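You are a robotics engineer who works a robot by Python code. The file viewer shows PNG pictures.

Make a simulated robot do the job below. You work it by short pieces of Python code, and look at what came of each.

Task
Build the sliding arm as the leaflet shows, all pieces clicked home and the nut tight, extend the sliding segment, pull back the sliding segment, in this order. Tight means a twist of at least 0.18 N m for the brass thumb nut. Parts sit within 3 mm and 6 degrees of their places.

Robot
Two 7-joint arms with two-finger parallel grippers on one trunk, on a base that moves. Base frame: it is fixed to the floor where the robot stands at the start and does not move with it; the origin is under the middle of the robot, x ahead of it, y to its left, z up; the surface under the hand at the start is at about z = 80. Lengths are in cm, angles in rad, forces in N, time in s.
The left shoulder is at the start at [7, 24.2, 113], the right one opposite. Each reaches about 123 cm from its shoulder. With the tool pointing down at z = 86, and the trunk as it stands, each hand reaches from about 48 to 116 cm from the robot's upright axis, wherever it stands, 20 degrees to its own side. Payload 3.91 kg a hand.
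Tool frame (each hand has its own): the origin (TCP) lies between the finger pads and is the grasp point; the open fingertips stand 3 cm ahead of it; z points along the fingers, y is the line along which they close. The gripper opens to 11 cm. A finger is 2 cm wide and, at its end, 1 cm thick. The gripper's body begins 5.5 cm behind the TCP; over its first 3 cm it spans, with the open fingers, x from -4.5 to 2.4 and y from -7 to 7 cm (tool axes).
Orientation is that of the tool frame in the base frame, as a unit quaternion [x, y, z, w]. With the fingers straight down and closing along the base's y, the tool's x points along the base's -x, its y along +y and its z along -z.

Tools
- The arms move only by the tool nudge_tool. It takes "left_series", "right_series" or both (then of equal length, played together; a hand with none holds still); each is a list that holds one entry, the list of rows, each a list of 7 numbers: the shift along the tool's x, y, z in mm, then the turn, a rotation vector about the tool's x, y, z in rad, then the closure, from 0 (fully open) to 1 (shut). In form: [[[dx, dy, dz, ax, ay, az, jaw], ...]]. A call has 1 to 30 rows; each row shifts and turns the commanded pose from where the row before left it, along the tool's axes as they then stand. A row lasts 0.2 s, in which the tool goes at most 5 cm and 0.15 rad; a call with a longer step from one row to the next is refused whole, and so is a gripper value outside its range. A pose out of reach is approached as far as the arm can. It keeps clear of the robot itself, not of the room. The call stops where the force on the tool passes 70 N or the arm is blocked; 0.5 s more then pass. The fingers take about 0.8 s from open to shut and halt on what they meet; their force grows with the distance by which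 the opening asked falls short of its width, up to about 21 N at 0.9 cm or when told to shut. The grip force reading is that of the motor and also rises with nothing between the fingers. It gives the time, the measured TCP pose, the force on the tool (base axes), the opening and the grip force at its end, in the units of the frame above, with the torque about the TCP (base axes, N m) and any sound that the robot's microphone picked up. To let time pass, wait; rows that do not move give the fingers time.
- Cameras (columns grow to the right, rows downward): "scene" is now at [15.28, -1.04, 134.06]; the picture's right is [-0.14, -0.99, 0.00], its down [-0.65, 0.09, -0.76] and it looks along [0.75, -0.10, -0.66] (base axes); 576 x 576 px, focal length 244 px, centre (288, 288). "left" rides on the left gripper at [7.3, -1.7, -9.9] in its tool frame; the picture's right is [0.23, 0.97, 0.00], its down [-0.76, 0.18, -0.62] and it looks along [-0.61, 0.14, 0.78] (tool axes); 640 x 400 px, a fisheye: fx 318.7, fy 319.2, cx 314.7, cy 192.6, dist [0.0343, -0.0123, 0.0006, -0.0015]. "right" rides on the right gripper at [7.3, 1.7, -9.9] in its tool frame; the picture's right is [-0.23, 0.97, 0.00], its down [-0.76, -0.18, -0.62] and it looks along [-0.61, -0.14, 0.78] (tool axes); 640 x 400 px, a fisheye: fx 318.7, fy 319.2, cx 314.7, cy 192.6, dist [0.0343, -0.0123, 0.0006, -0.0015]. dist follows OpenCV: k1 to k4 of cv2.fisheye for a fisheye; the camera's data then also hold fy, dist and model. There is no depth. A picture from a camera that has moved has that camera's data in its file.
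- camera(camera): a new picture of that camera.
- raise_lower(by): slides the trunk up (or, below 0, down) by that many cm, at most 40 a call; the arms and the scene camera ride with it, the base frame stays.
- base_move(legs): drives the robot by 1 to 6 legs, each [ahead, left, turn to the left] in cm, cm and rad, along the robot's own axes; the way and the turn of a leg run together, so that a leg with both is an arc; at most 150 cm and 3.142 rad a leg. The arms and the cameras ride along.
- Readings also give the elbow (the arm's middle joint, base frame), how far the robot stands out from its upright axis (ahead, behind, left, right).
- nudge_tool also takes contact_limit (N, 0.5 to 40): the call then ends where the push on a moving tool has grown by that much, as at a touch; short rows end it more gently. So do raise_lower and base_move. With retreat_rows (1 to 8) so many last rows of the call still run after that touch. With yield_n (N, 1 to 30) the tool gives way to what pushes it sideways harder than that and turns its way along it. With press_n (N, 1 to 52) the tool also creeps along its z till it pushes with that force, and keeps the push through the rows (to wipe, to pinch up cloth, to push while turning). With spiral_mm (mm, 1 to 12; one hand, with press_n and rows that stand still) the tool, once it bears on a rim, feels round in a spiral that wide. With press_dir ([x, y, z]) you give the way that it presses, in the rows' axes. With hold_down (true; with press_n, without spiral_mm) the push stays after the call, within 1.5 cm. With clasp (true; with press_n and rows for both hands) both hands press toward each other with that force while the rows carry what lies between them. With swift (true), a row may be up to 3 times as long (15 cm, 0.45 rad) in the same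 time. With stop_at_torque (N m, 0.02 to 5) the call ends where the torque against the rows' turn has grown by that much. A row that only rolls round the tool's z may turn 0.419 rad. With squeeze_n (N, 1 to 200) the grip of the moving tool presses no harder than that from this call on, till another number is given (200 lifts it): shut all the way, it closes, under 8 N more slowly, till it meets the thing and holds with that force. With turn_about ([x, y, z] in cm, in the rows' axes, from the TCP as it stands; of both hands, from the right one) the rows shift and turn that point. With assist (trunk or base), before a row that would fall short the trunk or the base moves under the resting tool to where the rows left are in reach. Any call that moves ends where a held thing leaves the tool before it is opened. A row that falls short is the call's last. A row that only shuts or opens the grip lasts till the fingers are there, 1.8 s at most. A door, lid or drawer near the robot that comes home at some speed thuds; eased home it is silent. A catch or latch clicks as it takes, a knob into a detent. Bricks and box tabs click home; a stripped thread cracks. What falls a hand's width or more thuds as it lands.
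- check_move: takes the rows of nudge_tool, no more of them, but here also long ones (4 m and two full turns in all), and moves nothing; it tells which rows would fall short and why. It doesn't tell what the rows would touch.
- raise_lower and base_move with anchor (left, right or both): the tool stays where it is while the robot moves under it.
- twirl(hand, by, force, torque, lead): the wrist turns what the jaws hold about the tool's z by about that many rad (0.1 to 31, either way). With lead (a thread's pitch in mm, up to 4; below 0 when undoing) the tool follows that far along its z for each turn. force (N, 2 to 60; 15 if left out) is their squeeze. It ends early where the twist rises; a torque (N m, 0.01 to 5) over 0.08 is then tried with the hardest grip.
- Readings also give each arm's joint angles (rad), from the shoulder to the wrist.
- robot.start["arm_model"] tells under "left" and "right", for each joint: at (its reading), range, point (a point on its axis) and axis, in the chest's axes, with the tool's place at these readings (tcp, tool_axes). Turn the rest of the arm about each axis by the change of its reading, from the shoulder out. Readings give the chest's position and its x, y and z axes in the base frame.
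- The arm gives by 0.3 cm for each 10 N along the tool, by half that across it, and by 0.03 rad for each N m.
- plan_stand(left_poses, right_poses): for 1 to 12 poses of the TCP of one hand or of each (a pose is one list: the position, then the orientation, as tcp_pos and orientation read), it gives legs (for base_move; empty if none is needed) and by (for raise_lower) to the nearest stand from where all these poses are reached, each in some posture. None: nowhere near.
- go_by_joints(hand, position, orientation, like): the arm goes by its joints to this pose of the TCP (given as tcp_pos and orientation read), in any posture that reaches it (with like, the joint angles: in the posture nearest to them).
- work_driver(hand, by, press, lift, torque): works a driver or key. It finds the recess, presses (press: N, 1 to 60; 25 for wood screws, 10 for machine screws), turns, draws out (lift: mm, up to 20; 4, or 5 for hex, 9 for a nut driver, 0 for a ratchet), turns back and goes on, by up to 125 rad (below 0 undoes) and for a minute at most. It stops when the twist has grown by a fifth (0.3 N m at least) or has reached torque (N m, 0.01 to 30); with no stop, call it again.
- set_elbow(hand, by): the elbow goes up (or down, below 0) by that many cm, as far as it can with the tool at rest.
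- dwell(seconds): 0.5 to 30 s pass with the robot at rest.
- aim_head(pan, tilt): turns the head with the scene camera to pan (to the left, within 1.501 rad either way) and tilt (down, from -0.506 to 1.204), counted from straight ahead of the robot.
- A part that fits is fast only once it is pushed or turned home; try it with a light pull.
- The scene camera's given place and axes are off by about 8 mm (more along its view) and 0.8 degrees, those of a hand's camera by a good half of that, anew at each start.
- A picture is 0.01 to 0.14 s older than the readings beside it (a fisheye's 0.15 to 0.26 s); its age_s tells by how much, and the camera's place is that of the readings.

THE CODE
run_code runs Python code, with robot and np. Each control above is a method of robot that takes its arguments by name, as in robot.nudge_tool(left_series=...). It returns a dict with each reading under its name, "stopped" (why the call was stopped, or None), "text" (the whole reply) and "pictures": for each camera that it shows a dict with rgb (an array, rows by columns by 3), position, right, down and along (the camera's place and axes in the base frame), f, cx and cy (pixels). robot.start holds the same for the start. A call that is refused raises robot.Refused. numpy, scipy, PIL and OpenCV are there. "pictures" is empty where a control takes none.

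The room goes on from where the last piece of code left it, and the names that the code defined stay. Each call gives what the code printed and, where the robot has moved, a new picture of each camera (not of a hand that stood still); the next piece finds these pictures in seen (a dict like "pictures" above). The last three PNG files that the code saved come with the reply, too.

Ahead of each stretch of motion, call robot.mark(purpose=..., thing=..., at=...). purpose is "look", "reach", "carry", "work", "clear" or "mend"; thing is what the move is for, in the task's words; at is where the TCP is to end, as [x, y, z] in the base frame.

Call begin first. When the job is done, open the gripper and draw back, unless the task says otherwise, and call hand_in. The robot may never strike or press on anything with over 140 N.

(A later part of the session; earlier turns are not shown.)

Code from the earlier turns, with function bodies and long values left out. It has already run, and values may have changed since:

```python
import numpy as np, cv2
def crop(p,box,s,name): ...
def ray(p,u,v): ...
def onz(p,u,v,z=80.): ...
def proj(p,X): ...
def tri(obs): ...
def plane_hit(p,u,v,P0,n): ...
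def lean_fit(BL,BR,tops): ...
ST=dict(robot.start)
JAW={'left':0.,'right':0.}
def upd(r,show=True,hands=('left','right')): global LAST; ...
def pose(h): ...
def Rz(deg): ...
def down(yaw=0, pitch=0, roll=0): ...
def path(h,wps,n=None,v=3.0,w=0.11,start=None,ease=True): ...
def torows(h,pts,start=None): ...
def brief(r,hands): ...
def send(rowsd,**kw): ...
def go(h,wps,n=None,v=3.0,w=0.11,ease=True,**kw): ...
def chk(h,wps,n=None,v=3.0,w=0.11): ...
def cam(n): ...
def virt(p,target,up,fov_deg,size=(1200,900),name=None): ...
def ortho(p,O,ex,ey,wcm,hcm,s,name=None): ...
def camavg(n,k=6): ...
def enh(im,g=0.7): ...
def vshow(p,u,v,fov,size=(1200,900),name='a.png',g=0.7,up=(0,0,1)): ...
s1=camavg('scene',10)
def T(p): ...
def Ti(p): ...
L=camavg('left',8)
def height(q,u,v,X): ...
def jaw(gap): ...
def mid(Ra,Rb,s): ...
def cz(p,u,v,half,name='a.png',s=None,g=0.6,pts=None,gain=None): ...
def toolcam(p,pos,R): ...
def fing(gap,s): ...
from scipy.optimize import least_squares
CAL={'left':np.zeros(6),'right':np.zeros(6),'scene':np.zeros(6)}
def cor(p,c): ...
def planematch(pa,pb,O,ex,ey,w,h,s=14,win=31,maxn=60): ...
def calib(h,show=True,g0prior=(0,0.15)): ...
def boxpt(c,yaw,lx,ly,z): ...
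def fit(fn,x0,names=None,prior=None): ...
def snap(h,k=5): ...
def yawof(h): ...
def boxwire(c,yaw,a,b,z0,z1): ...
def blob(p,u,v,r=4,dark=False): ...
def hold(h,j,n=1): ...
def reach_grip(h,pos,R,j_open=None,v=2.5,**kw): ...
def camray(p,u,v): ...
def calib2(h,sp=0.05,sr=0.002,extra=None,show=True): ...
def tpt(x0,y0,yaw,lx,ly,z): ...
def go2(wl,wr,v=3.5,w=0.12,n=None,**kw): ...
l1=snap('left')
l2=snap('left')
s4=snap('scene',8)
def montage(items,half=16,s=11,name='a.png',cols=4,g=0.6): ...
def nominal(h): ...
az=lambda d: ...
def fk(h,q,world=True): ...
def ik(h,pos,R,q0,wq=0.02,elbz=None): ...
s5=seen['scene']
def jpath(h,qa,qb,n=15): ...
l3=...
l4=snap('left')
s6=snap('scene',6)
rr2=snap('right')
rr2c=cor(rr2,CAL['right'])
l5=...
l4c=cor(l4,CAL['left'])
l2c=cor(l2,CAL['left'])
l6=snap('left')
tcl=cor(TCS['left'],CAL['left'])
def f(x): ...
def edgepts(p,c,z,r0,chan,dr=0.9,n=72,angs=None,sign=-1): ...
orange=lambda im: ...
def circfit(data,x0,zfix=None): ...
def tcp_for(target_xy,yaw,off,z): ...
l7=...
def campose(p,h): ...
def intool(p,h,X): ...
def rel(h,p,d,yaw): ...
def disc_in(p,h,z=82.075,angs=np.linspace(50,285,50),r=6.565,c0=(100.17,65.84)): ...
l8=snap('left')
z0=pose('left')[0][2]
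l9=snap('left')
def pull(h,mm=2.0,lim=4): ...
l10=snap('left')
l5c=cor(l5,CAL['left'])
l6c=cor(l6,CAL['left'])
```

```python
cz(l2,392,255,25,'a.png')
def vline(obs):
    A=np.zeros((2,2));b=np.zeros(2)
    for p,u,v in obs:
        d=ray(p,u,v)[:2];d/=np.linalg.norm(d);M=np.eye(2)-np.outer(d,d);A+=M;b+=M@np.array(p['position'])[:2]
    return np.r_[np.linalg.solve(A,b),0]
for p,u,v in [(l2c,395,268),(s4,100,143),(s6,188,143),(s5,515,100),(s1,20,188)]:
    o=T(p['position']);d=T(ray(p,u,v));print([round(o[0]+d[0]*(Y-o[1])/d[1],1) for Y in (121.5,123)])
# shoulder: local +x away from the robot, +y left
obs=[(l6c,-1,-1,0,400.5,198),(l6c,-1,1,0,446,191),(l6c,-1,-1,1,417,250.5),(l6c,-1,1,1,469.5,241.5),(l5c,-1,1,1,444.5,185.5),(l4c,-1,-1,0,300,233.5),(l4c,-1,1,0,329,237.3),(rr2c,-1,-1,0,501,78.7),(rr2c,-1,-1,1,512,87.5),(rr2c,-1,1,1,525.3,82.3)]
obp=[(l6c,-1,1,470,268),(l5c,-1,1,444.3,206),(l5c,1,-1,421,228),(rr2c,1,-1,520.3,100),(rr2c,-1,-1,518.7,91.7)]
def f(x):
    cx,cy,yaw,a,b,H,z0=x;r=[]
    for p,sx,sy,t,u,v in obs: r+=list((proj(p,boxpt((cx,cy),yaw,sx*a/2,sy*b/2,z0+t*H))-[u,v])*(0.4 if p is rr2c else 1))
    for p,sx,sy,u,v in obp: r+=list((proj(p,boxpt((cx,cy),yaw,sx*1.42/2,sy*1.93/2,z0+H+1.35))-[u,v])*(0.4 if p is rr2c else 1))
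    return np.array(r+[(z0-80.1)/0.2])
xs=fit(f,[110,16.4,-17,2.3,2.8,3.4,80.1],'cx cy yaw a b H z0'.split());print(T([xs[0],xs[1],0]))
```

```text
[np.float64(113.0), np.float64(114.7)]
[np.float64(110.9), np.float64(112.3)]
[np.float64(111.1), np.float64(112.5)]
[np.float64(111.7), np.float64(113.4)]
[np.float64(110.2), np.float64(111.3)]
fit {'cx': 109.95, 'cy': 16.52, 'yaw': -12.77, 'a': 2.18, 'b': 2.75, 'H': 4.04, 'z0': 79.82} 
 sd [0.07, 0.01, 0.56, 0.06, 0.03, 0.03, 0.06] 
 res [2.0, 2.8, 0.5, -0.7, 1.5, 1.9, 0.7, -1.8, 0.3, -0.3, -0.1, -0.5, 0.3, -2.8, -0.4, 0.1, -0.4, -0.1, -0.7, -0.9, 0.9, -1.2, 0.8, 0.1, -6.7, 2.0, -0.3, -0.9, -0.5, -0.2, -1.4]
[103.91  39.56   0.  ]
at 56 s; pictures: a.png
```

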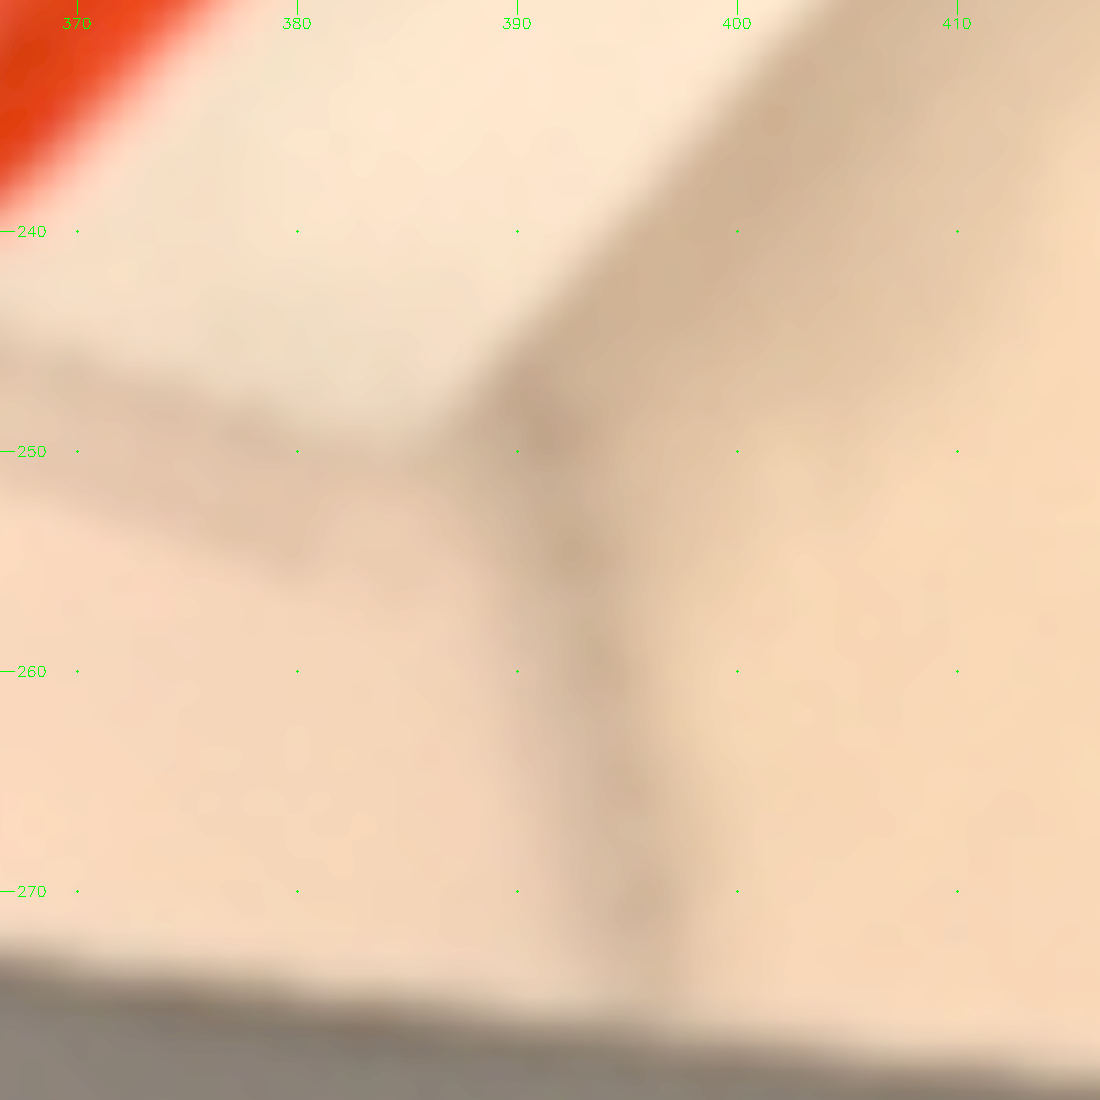

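```python
montage([(l1,620,248),(l2,538,193),(L,542,311),(l1,627,243),(l2,549,184),(L,553,302),(l3,511,258),(l3,553,264)],half=14,s=12,name='a.png')
l1c=cor(l1,CAL['left']);l2c=cor(l2,CAL['left']);Lc=cor(L,CAL['left']);l3c=cor(l3,CAL['left'])
for o in ([(l1c,620.3,248.5),(l2c,538,193.5)],[(l1c,626.7,242),(l2c,548.7,183.7)],[(l3c,553,264),(l2c,573,200)]):
    X,e_=tri(o);print(T(X),e_)
for u,v in [(392.5,254),(395.3,270)]:
    o=T(l2c['position']);d=T(ray(l2c,u,v));print([round(o[0]+d[0]*(Y-o[1])/d[1],1) for Y in (121,122,123)])
for p,u,v in [(l2c,386,250),(l2c,300,219),(l2c,245,200),(l5c,480,208),(l5c,300,247),(l6c,500,253),(l1c,624,135),(l2c,543,42),(l3c,513,67)]: print(T(onz(p,u,v,80.05)))
```

```text
[ 73.07 122.04  98.21] [array([ 0.1, -0.1]), array([-0.2,  0.1])]
[ 70.64 122.5   98.18] [array([ 0.2, -0.1]), array([-0.3,  0.2])]
[ 70.38 131.37  98.4 ] [array([-0.2, -0.2]), array([0.2, 0.1])]
[np.float64(112.3), np.float64(113.4), np.float64(114.5)]
[np.float64(112.5), np.float64(113.6), np.float64(114.8)]
[111.   117.96  80.05]
[109.81  93.65  80.05]
[109.61  80.3   80.05]
[109.4   45.23  80.05]
[109.57  29.66  80.05]
[110.22  45.15  80.05]
[ 50.66 117.98  80.05]
[ 50.82 118.14  80.05]
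[ 50.94 118.57  80.05]
at 56 s; pictures: a.png
```

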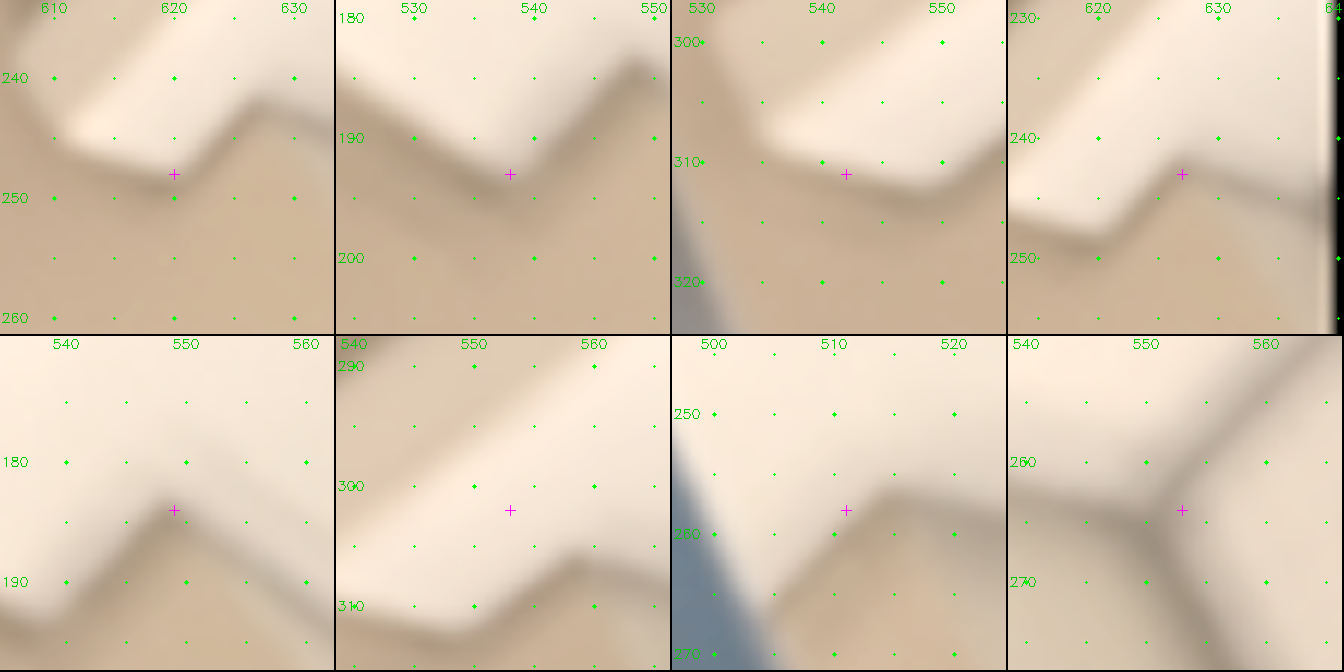

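```python
def release_go(h,gap,wps,v=3.5,w=0.13,check=True,**kw):
    j=jaw(gap);old=JAW[h];JAW[h]=j
    rows=hold(h,j,1)+torows(h,path(h,wps,None,v,w))
    JAW[h]=old
    if check:
        t=robot.check_move(**{h+'_series':[rows[:30]]})['text']
        if 'every row is in reach' not in t: print(len(rows),t);return None
    r=None
    while rows:
        r=send({h:rows[:30]},**kw);rows=rows[30:]
        if r['stopped']:break
    return r
p0=pose('left')[0]
robot.mark(purpose="reach",thing="orange shoulder joint",at=[109.95,16.5,83.9])
wps=[(p0+[0,0,5],down(-19)),((101,54,95),down(-42)),((106,26,95),down(-97),jaw(5.2)),((109.9,16.5,89.5),down(-104))]
r=release_go('left',4.6,wps)
if r:
    print(yawof('left'),ST['left_elbow'],ST['left_joint angles'])
    l11=snap('left');l11c=cor(l11,CAL['left'])
    cz(l11,*proj(l11c,(109.95,16.5,82.7)),55,'a.png',g=0.7)
```

```text
t=61.0 stopped=None
 left: pos [110.16, 16.37, 89.43] q [0.786, 0.618, 0.003, -0.002] F [-0.9, -0.3, -0.2] T [0.0, 0.03, 0.02] gap 5.13 gf 0.1
  | left joints allow a turn about the tool's z of: [2.094, -4.189]
(np.float64(-103.65), array([0.13, 0.39])) [81.44, 58.08, 113.65] [1.306, -0.012, -1.543, 1.185, 1.304, -1.496, -0.757]
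at 61 s; pictures: scene, left, a.png
```

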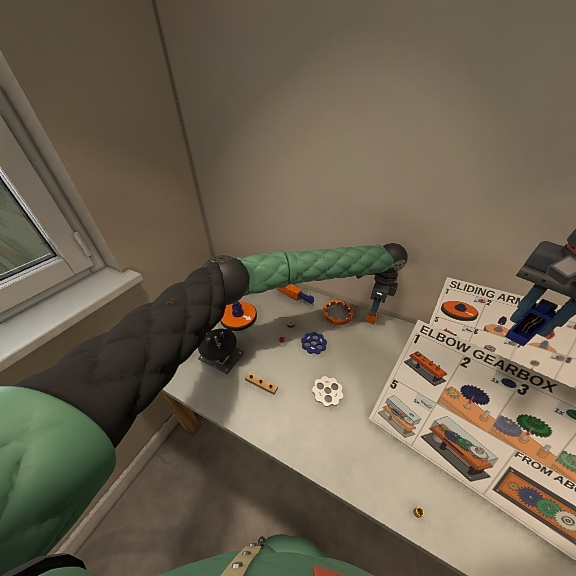

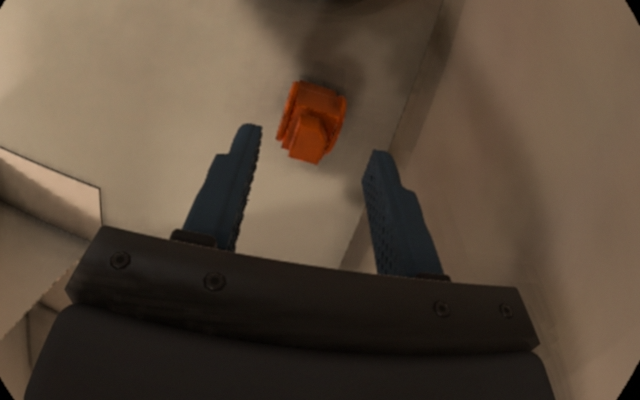

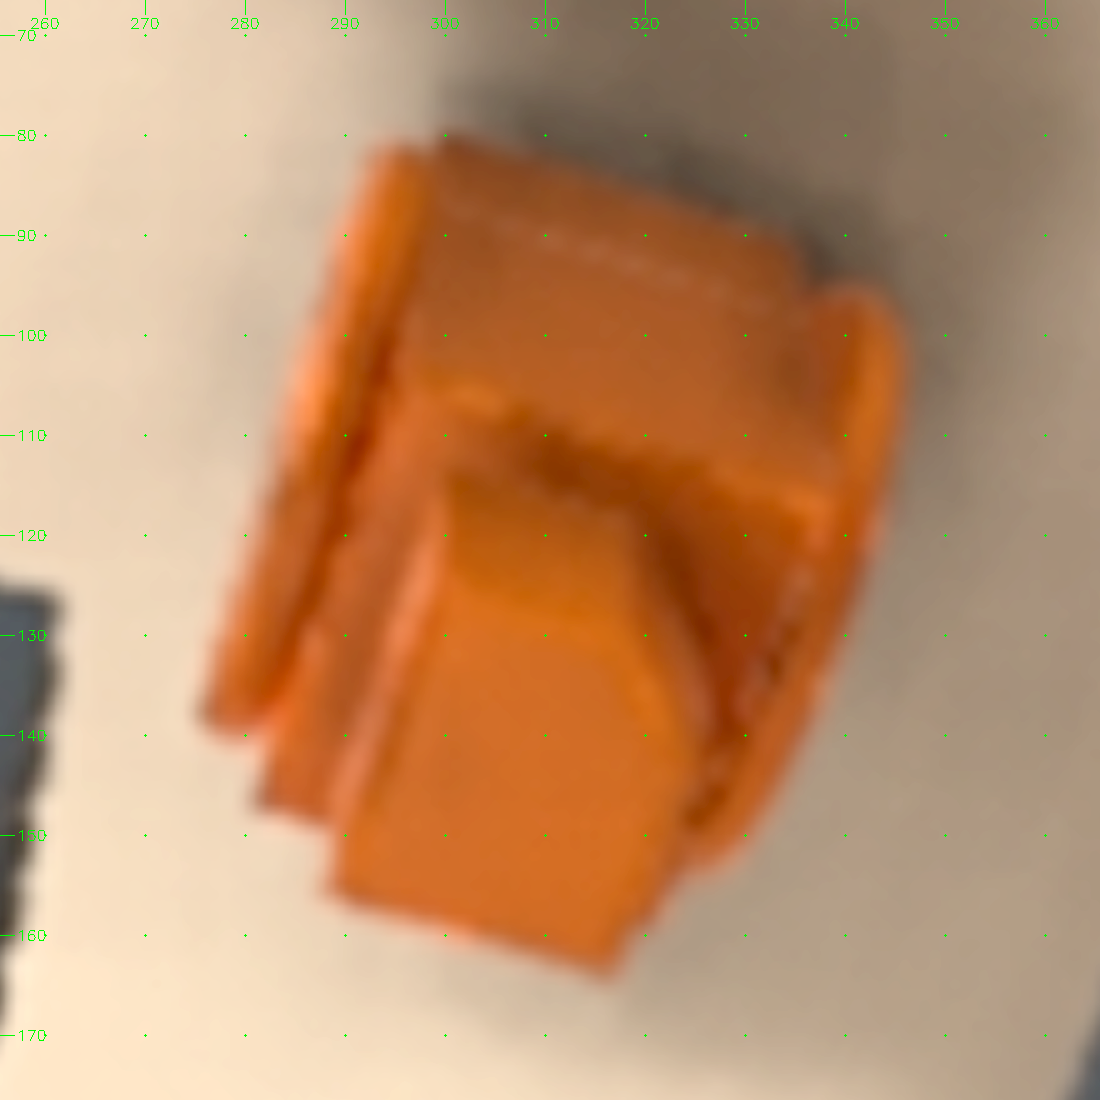

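```python
obs=[(-1,-1,0,299.5,79),(-1,1,0,335.5,90.3),(-1,1,1,339,117),(1,-1,1,280.5,147.3)]
obp=[(1,-1,288,156.3),(1,1,317,164.8),(-1,-1,300,125.5)]
def f(x):
    cx,cy,yaw,a,b,H,z0=x;r=[]
    for sx,sy,t,u,v in obs: r+=list(proj(l11c,boxpt((cx,cy),yaw,sx*a/2,sy*b/2,z0+t*H))-[u,v])
    for sx,sy,u,v in obp: r+=list((proj(l11c,boxpt((cx,cy),yaw,sx*1.93/2,sy*1.42/2,z0+H+1.35))-[u,v])*0.7)
    return np.array(r+[(z0-80.05)/0.1,(a-2.8)/0.03])
xs=fit(f,[110,16.4,-104,2.8,2.25,3.8,80.1],'cx cy yaw a b H z0'.split())
print(intool(l11,'left',[xs[0],xs[1],80.05]),campose(l11,'left')[0],az(campose(l11,'left')[1].apply([-1,0,0])))
```

```text
fit {'cx': 109.88, 'cy': 16.52, 'yaw': -110.1, 'a': 2.8, 'b': 2.36, 'H': 4.04, 'z0': 80.05} 
 sd [0.01, 0.03, 0.49, 0.01, 0.03, 0.06, 0.05] 
 res [-0.2, -0.3, -0.4, 0.2, 0.2, -0.1, -0.0, 0.6, 0.9, 0.3, -1.0, -0.2, 0.6, -0.8, 0.0, -0.1]
[-0.02 -0.3   9.13] [110.15  16.41  89.18] -103.75072791060578
at 61 s; pictures: none, as the robot has not moved
```

```python
a=rel('left',l11,(-0.02,-0.3,0),0);a[2]=84.0
r=reach_grip('left',a,down(-109.7),v=2.0)
print(yawof('left'),ST['left_elbow'])
l12=snap('left');cz(l12,312,180,70,'a.png',g=0.7)
```

```text
t=63.3 stopped=None
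 left: pos [109.78, 16.55, 83.93] q [0.818, 0.575, -0.003, -0.001] F [-0.1, 0.3, 0.0] T [0.02, 0.0, 0.01] gap 3.14 gf 21.2
  | left joints allow a turn about the tool's z of: [2.094, -4.189]
(np.float64(-109.79), array([-0.35, -0.1 ])) [80.55, 57.53, 110.79]
at 63 s; pictures: scene, left, a.png
```

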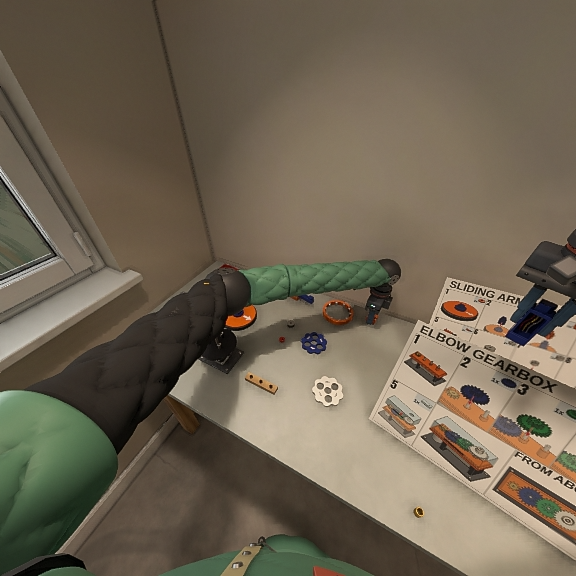

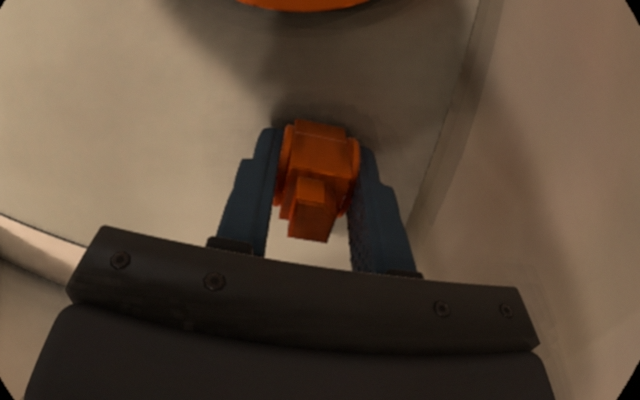

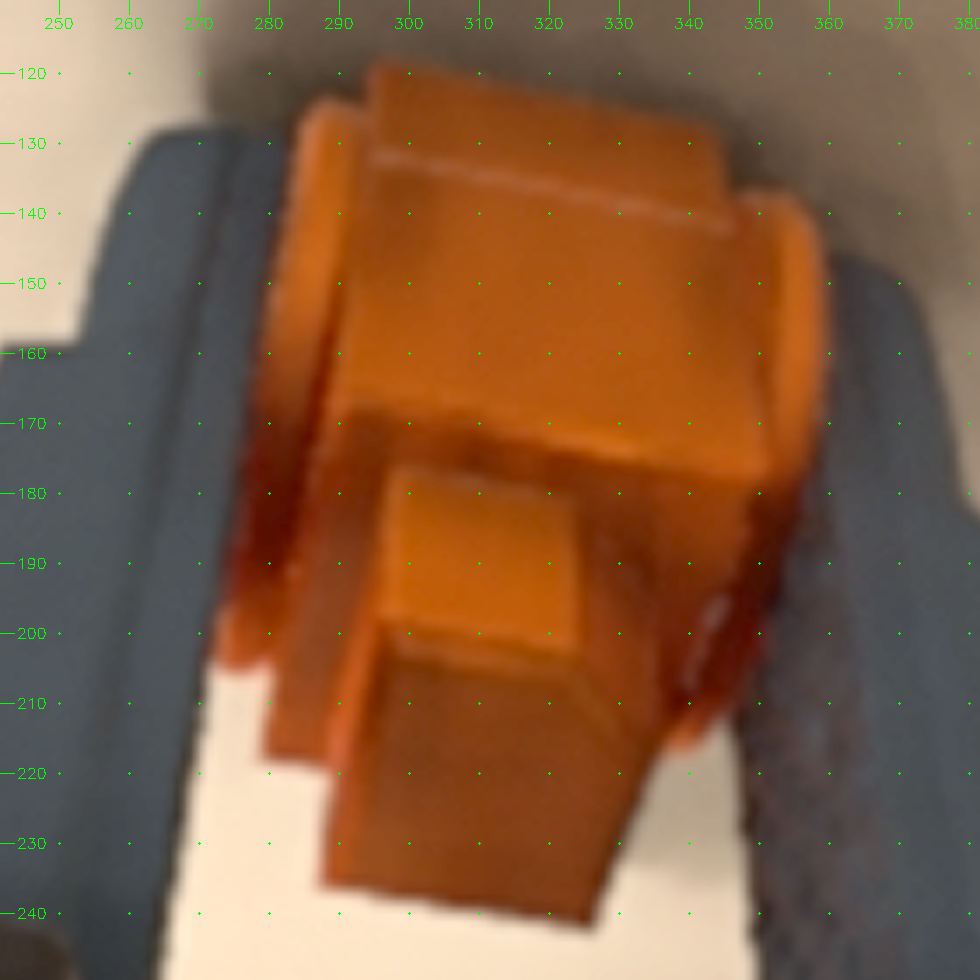

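```python
def f(x):
    xf,y0,b,zb,zt,a,pa,pb,ph=x;r=[];xc_=xf-a/2
    for X,uv in [([xf,y0-b/2,zb],(294.3,117.8)),([xf,y0+b/2,zb],(344,127.8)),([xf,y0-b/2,zt],(289.5,167)),([xf,y0+b/2,zt],(352,177.5)),([xf-a,y0-b/2,zt],(278.7,218)),
                 ([xc_-pa/2,y0-pb/2,zt-ph],(287.5,236)),([xc_-pa/2,y0+pb/2,zt-ph],(326.7,243)),([xc_+pa/2,y0-pb/2,zt-ph],(294.5,200.5))]:
        r+=list(proj(tcl,X)-uv)
    return np.array(r+[(a-2.8)/0.03,(pa-1.93)/0.05])
x=fit(f,[1.4,0,2.3,4,0,2.8,1.9,1.4,1.3],'xfront y0 b zbottom ztop a pa pb ph'.split())
SHoff=(x[0]-x[5]/2,x[1]);SHzb=x[3];print(SHoff)
p0=pose('left')[0]
tg=tcp_for((100.08,65.75),72.6,SHoff,96.0)
wps=[(p0+[-0.7,0.2,5],down(-109)),((105,22,95),down(-88)),((100.5,43,98),down(-15)),((100,61,98),down(55)),(tg,down(72.6))]
c=chk('left',wps,v=3.5,w=0.13)
if 'every row is in reach' in c['text']:
    robot.mark(purpose="carry",thing="orange shoulder joint",at=[float(tg[0]),float(tg[1]),90.5])
    r=go('left',wps,v=3.5,w=0.13);print(yawof('left'),ST['left_elbow'],T(ST['left_elbow']),ST['left_joint angles'])
    l13=snap('left');l13c=cor(l13,CAL['left'])
    cz(l13,*proj(l13c,(100,65.75,86.5)),45,'a.png',g=0.5)
```

```text
fit {'xfront': 0.91, 'y0': 0.07, 'b': 2.53, 'zbottom': 4.65, 'ztop': 0.24, 'a': 2.8, 'pa': 1.92, 'pb': 1.68, 'ph': 1.43} 
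 sd [0.09, 0.02, 0.04, 0.19, 0.12, 0.01, 0.02, 0.03, 0.03] 
 res [1.0, 0.0, -0.3, 0.2, -0.6, -0.8, -0.6, 0.7, -0.7, -0.1, -0.7, 0.3, 0.7, -0.2, 1.1, -0.1, 0.1, -0.2]
(np.float64(-0.49361188850727633), np.float64(0.07232233498102263))
28 every row is in reach
t=69.5 stopped=None
 left: pos [99.95, 65.29, 95.75] q [-0.59, 0.807, -0.003, 0.0] F [0.5, 0.3, -0.3] T [-0.02, 0.01, -0.01] gap 3.14 gf 20.9
  | left joints allow a turn about the tool's z of: [5.061, -1.047]
(np.float64(72.34), array([ 0.2 , -0.28])) [59.72, 96.21, 111.36] [ 37.85 106.72 111.36] [1.108, 0.801, -1.183, 1.765, 1.267, -1.66, 1.997]
at 70 s; pictures: scene, left, a.png
```

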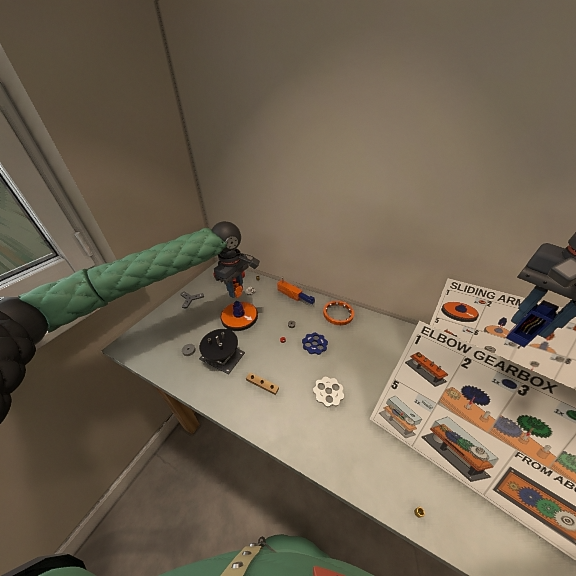

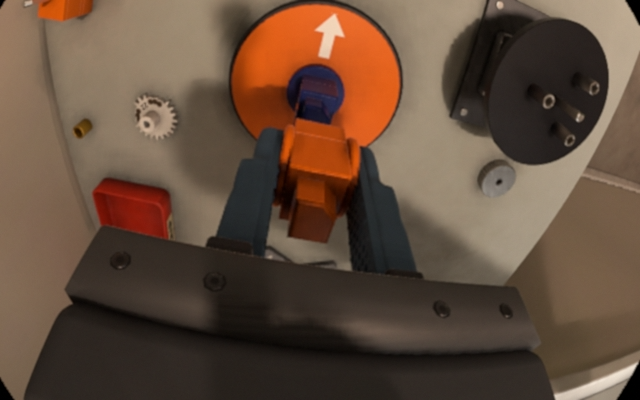

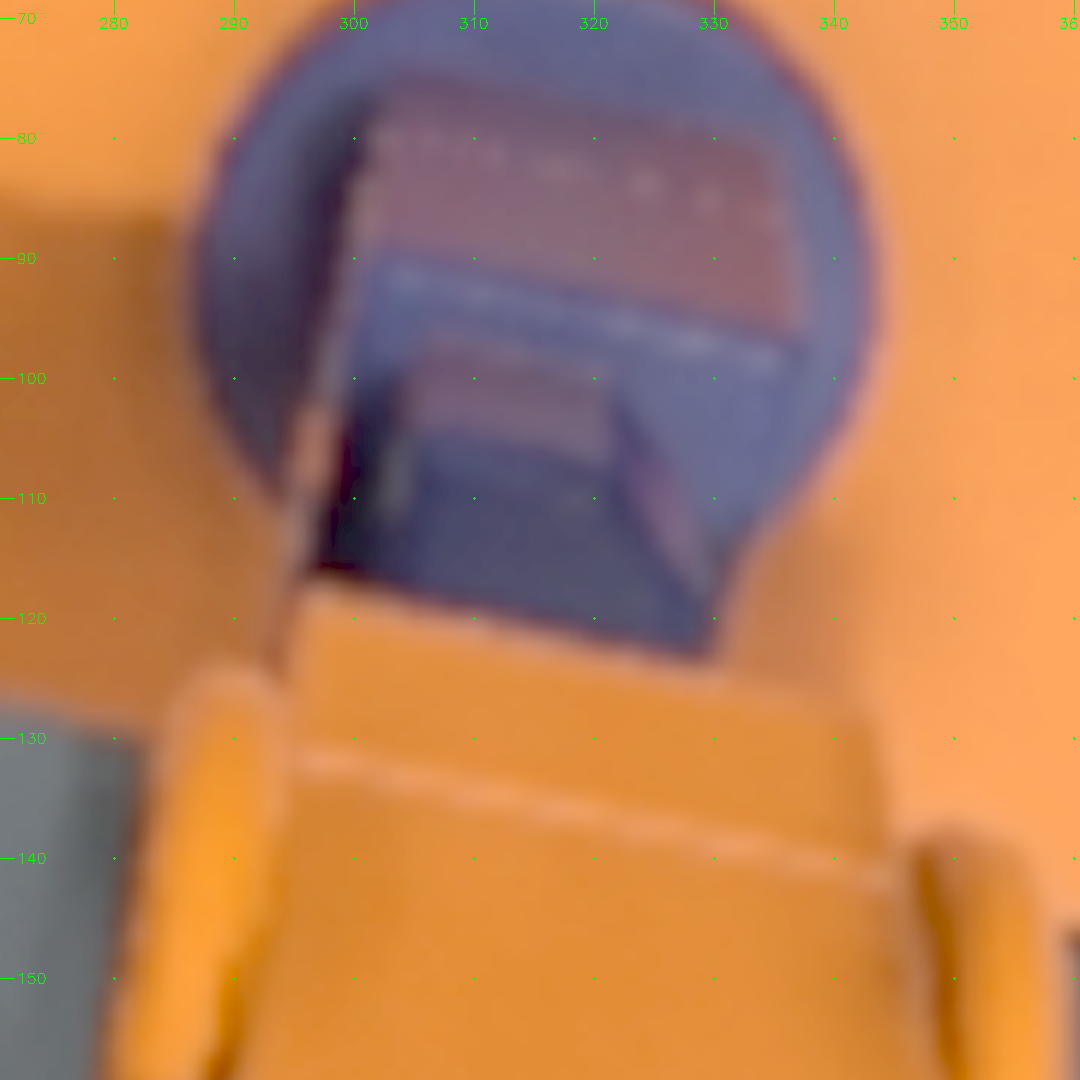

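```python
def tool_onz(tc,u,v,z):
    d=ray(tc,u,v);o=tc['position'];return o+d*(z-o[2])/d[2]
zb=campose(l12,'left')[0][2]-80.05;print('zb',zb)
A,B=tool_onz(tcl,294.3,117.8,zb),tool_onz(tcl,344,127.8,zb);print(A,B,np.linalg.norm(A-B),az(B-A))
zc=campose(l6,'left')[0][2]-80.05
A,B=tool_onz(tcl,290.5,121.3,zc),tool_onz(tcl,346,133,zc);print('column was',zc,A,B,np.linalg.norm(A-B),az(B-A))
d=disc_in(l13,'left',angs=np.linspace(140,385,50),c0=(99.95,65.76))
for uv,z in [((302,74),82.95),((335,80.5),82.95),((300.5,89.5),86.55),((337.5,97),86.55)]: print(intool(l13,'left',onz(l13c,*uv,z)))
tip,tail=onz(l13c,335,13,82.1),onz(l13c,324.5,57.5,82.1);print(az(tip-tail),az(campose(l13,'left')[1].apply([-1,0,0])),np.degrees(campose(l13,'left')[1].apply([0,0,1])))
```

```text
zb 3.6939865217203334
[ 1.35 -1.27  3.69] [1.37 1.15 3.69] 2.421102794645777 89.49128787470579
column was 3.8955833533623405 [ 1.03 -1.41  3.9 ] [1.02 1.37 3.9 ] 2.7730446416177035 90.17806056765676
disc [100.076, 65.637, 6.55] med 0.007 in tool [-0.54  0.13 13.48] campose [99.98 65.2  95.56]
[ 0.75 -1.14 12.62]
[ 0.81  1.32 12.61]
[ 0.85 -1.11  9.02]
[0.89 1.27 9.01]
-106.65058788596544 72.29708660641299 [  0.22  -0.49 -57.29]
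at 70 s; pictures: none, as the robot has not moved
```

```python
a=rel('left',l13,(-0.46,0.14,0),0);a[2]=pose('left')[0][2]
robot.mark(purpose="work",thing="orange shoulder joint",at=[float(a[0]),float(a[1]),90.5])
r=go('left',[(a-[0,0,3.3],down(73.2))],n=3)
z0=pose('left')[0][2]
r=send({'left':hold('left',1.0,4)},press_n=20,spiral_mm=2.5)
print('sunk',z0-pose('left')[0][2],yawof('left'))
l14=snap('left');d=disc_in(l14,'left',angs=np.linspace(140,375,50),c0=(99.95,65.76));cz(l14,315,150,70,'a.png',g=0.5)
```

```text
t=70.5 stopped=None
 left: pos [99.89, 65.68, 92.58] q [-0.597, 0.802, 0.002, 0.0] F [0.6, 0.5, 0.0] T [-0.01, 0.02, -0.03] gap 3.14 gf 20.7
  | left joints allow a turn about the tool's z of: [5.061, -1.047]
t=74.6 stopped=stopped in row 4 (left hand): it sank and bears again, or is held from two sides; the commanded pose is now the measured one
 left: pos [100.1, 65.63, 90.54] q [-0.596, 0.803, 0.002, 0.0] F [-3.8, -1.4, 2.1] T [-0.08, 0.01, 0.01] gap 3.14 gf 21.2
  | left joints allow a turn about the tool's z of: [5.061, -1.047]
  | the left tool went since the first touch: [0.25, -0.03, -1.4]
  | heard: snap
  | stopped in row 4 (left hand): it sank and bears again, or is held from two sides; the commanded pose is now the measured one
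sunk 2.039999999999992 (np.float64(73.17), array([-0.14,  0.18]))
disc [100.11, 65.669, 6.539] med 0.007 in tool [-0.04 -0.03  8.32] campose [100.08  65.59  90.4 ]
at 75 s; pictures: scene, left, a.png
```

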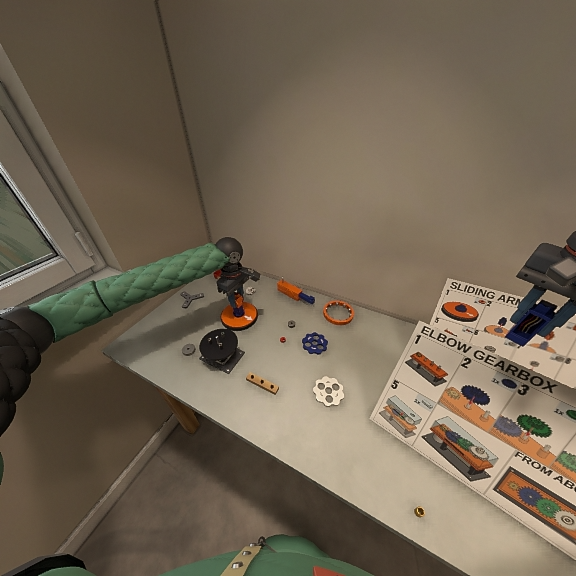

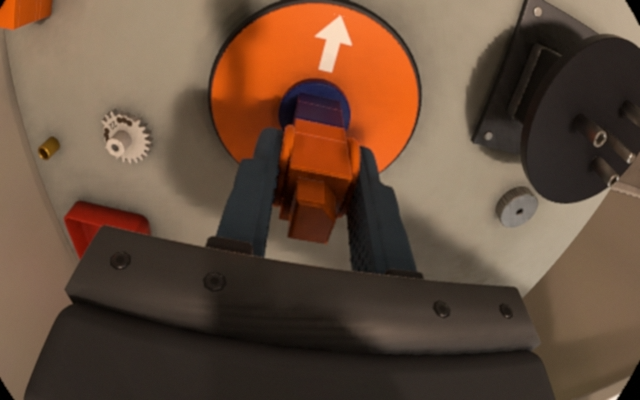

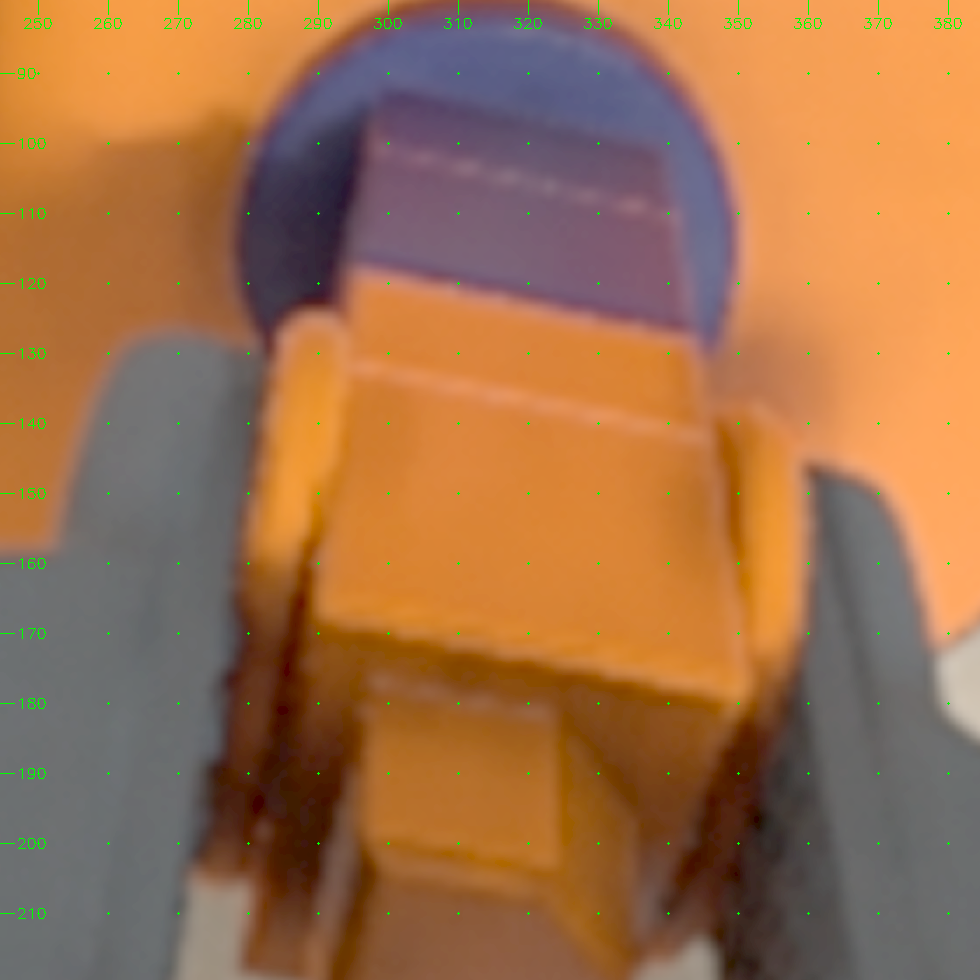

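```python
r=pull('left')
l4c=cor(l4,CAL['left'])
cz(l2,222,180,(36,32),'a.png');cz(l1,394,260,(36,28),'b.png');cz(l4,575,264,(52,36),'c.png')
```

```text
t=75.8 stopped=None
 left: pos [100.09, 65.63, 90.54] q [-0.596, 0.803, 0.001, 0.001] F [0.1, -0.6, -3.4] T [-0.02, 0.01, 0.0] gap 3.14 gf 20.8
  | left joints allow a turn about the tool's z of: [5.061, -1.047]
rose 0.0
at 76 s; pictures: scene, a.png, b.png, c.png
```

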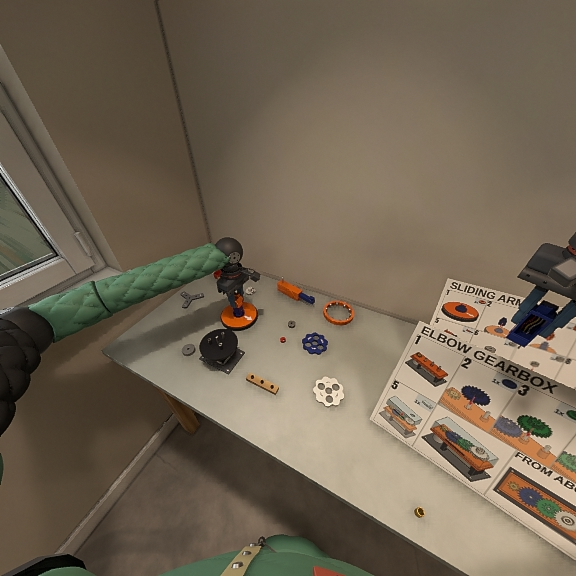

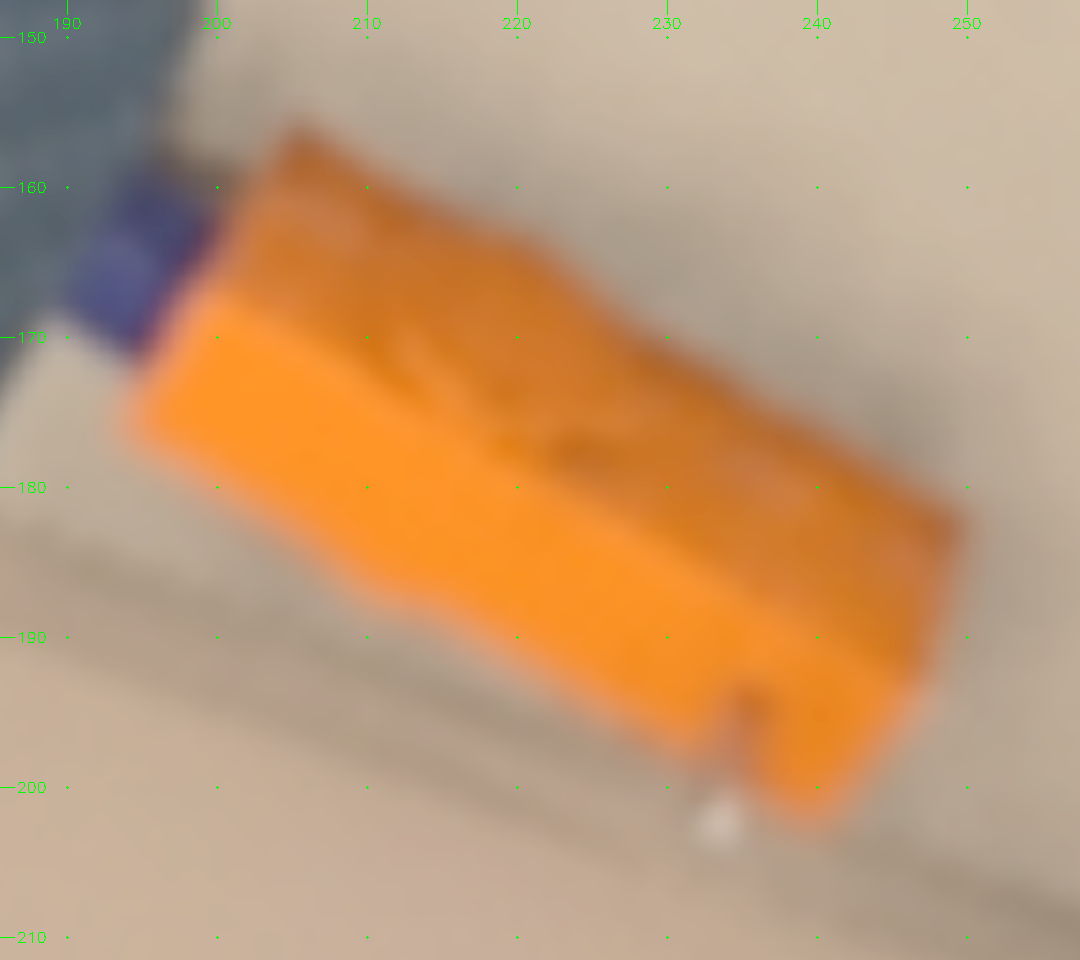

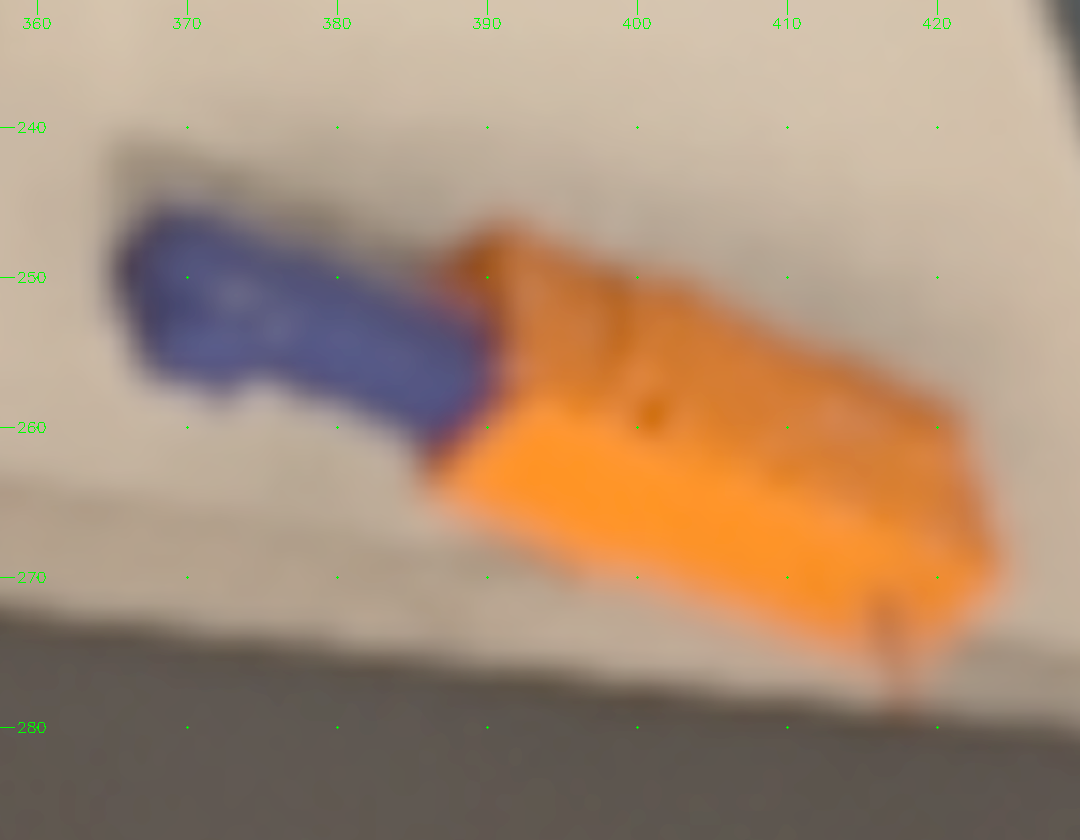

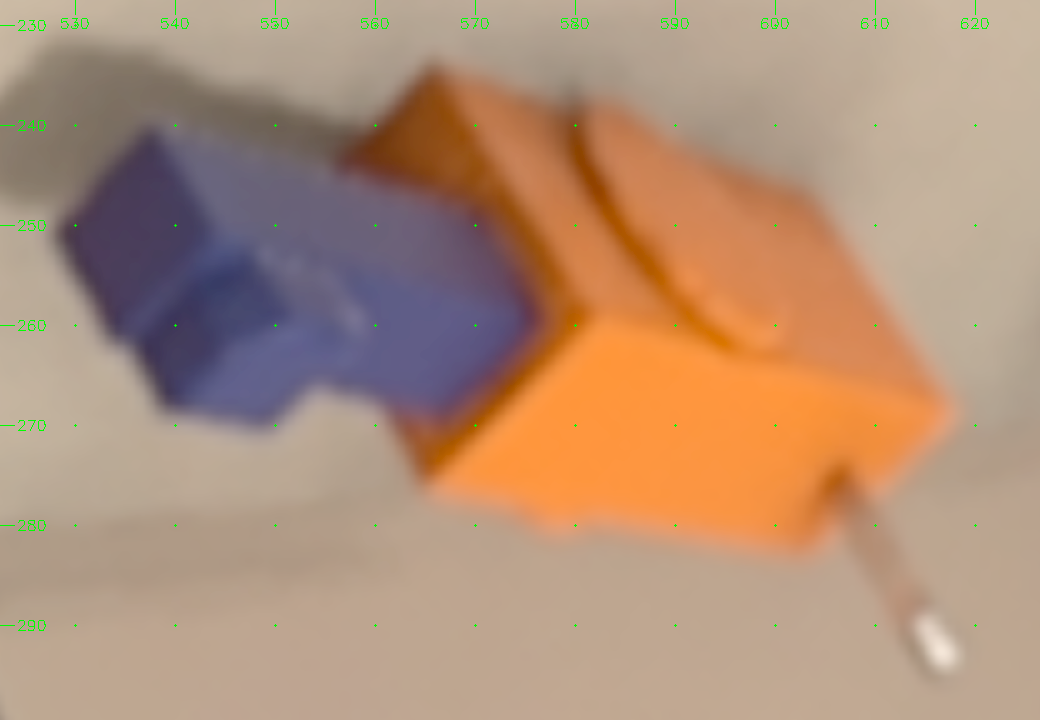

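```python
obs=[(l2c,1,-1,0,205.3,155.3),(l2c,-1,-1,0,250.3,182),(l2c,1,-1,1,199,167),(l2c,1,1,1,193,175.5),(l2c,-1,-1,1,247.3,193),(l2c,-1,1,1,240,203),
(l4c,1,-1,0,565.8,233.5),(l4c,1,-1,1,581,258.5),(l4c,1,1,1,564.5,276.5),(l4c,-1,-1,1,618.7,268.5),(l4c,-1,1,1,603.7,283.5),(l4c,-1,-1,0,603.3,246.3),
(l1c,1,-1,0,391,245.7),(l1c,-1,-1,0,421.5,258.5),(l1c,-1,-1,1,424.7,269.5),(l1c,1,1,1,385.5,264)]
def f(x):
    cx,cy,yaw,a,b,H,z0,sx_,sh=x;r=[]
    for p,sx,sy,t,u,v in obs: r+=list(proj(p,boxpt((cx,cy),yaw,sx*a/2,sy*b/2,z0+t*H))-[u,v])
    for p,t,u,v in [(l2c,0,235.7,194.3),(l2c,1,233.5,202.3),(l4c,0,606,275),(l4c,1,616.7,292.5)]: r+=list(proj(p,boxpt((cx,cy),yaw,sx_,0,z0+H+t*sh))-[u,v])
    return np.array(r+[(z0-80.05)/0.2])
xa=fit(f,[116,52,-110,11,3,3.8,80.1,-4.5,3.5],'cx cy yaw a b H z0 studx studh'.split())
print(T([xa[0],xa[1],0]))
def local(c,yaw,X):
    d=Rz(-yaw).apply(np.array(X)-[c[0],c[1],0]);return d
def on_side(p,u,v,c,yaw,ly):
    n=Rz(yaw).apply([0,1,0]);return local(c,yaw,plane_hit(p,u,v,boxpt(c,yaw,0,ly,0),n))
for n,uv in dict(capfront=(579.5,240),captop=(597,262),segbotfront=(537.5,239.5),segtopfront=(544,252),segbotrear=(571,248)).items():print(n,on_side(l4c,*uv,xa[:2],xa[2],-1.75 if 'cap' in n else -1.0))
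print('cap mid',on_side(l2c,219.5,163,xa[:2],xa[2],-1.8),on_side(l2c,217,176.5,xa[:2],xa[2],-1.8))
```

```text
fit {'cx': 117.88, 'cy': 50.19, 'yaw': -115.97, 'a': 11.15, 'b': 2.98, 'H': 4.08, 'z0': 80.11, 'studx': -3.83, 'studh': 2.96} 
 sd [0.04, 0.03, 0.23, 0.07, 0.05, 0.05, 0.05, 0.07, 0.07] 
 res [-0.9, 0.2, -0.3, 0.2, -0.4, -0.4, -0.4, 1.1, -0.6, 1.2, -0.3, 0.1, -0.3, -0.4, 1.0, 0.4, 0.2, -0.5, -0.6, -0.5, -0.4, -1.2, 0.5, -0.3, -0.2, -0.0, 0.7, -0.3, 0.8, 0.5, 0.6, 0.8, 0.1, 0.3, -0.6, 1.7, -0.1, -0.7, -0.6, -0.7, 0.3]
[104.48  74.15   0.  ]
capfront [ 3.32 -1.75 81.03]
captop [ 2.21 -1.75 84.41]
segbotfront [12.55 -1.   82.2 ]
segtopfront [12.73 -1.   83.96]
segbotrear [ 5.46 -1.   82.05]
cap mid [ 2.09 -1.8  80.12] [ 1.46 -1.8  84.37]
at 76 s; pictures: none, as the robot has not moved
```

```python
p0=pose('left')[0]
cap=boxpt(xa[:2],xa[2],1.6,0,0);print(cap)
robot.mark(purpose="reach",thing="sliding arm",at=[float(cap[0]),float(cap[1]),84.0])
wps=[(p0+[0,0,5.5],down(73)),((107,59,97),down(69),jaw(6.2)),((cap[0]-0.8,cap[1]+0.4,90.5),down(64))]
r=release_go('left',5.2,wps,v=3.2)
if r:
    print(yawof('left'),ST['left_elbow'],ST['left_joint angles'])
    l15=snap('left');l15c=cor(l15,CAL['left'])
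    cz(l15,315,120,(130,120),'a.png',g=0.7,pts=[proj(l15c,w) for w in boxwire(xa[:2],xa[2],xa[3],xa[4],xa[6],xa[6]+xa[5])])
    cz(l15,315,135,(70,70),'b.png',g=0.7)
```

```text
[117.17  48.75   0.  ]
t=79.4 stopped=None
 left: pos [116.55, 48.99, 90.58] q [-0.532, 0.847, 0.004, -0.002] F [-1.0, -0.2, -0.4] T [0.0, 0.0, -0.03] gap 6.16 gf 0.2
  | left joints allow a turn about the tool's z of: [4.712, -1.222]
(np.float64(64.27), array([-0.44,  0.27])) [74.45, 77.78, 109.37] [1.178, 0.367, -1.244, 1.262, 1.162, -1.618, 1.794]
at 79 s; pictures: scene, left, a.png, b.png
```

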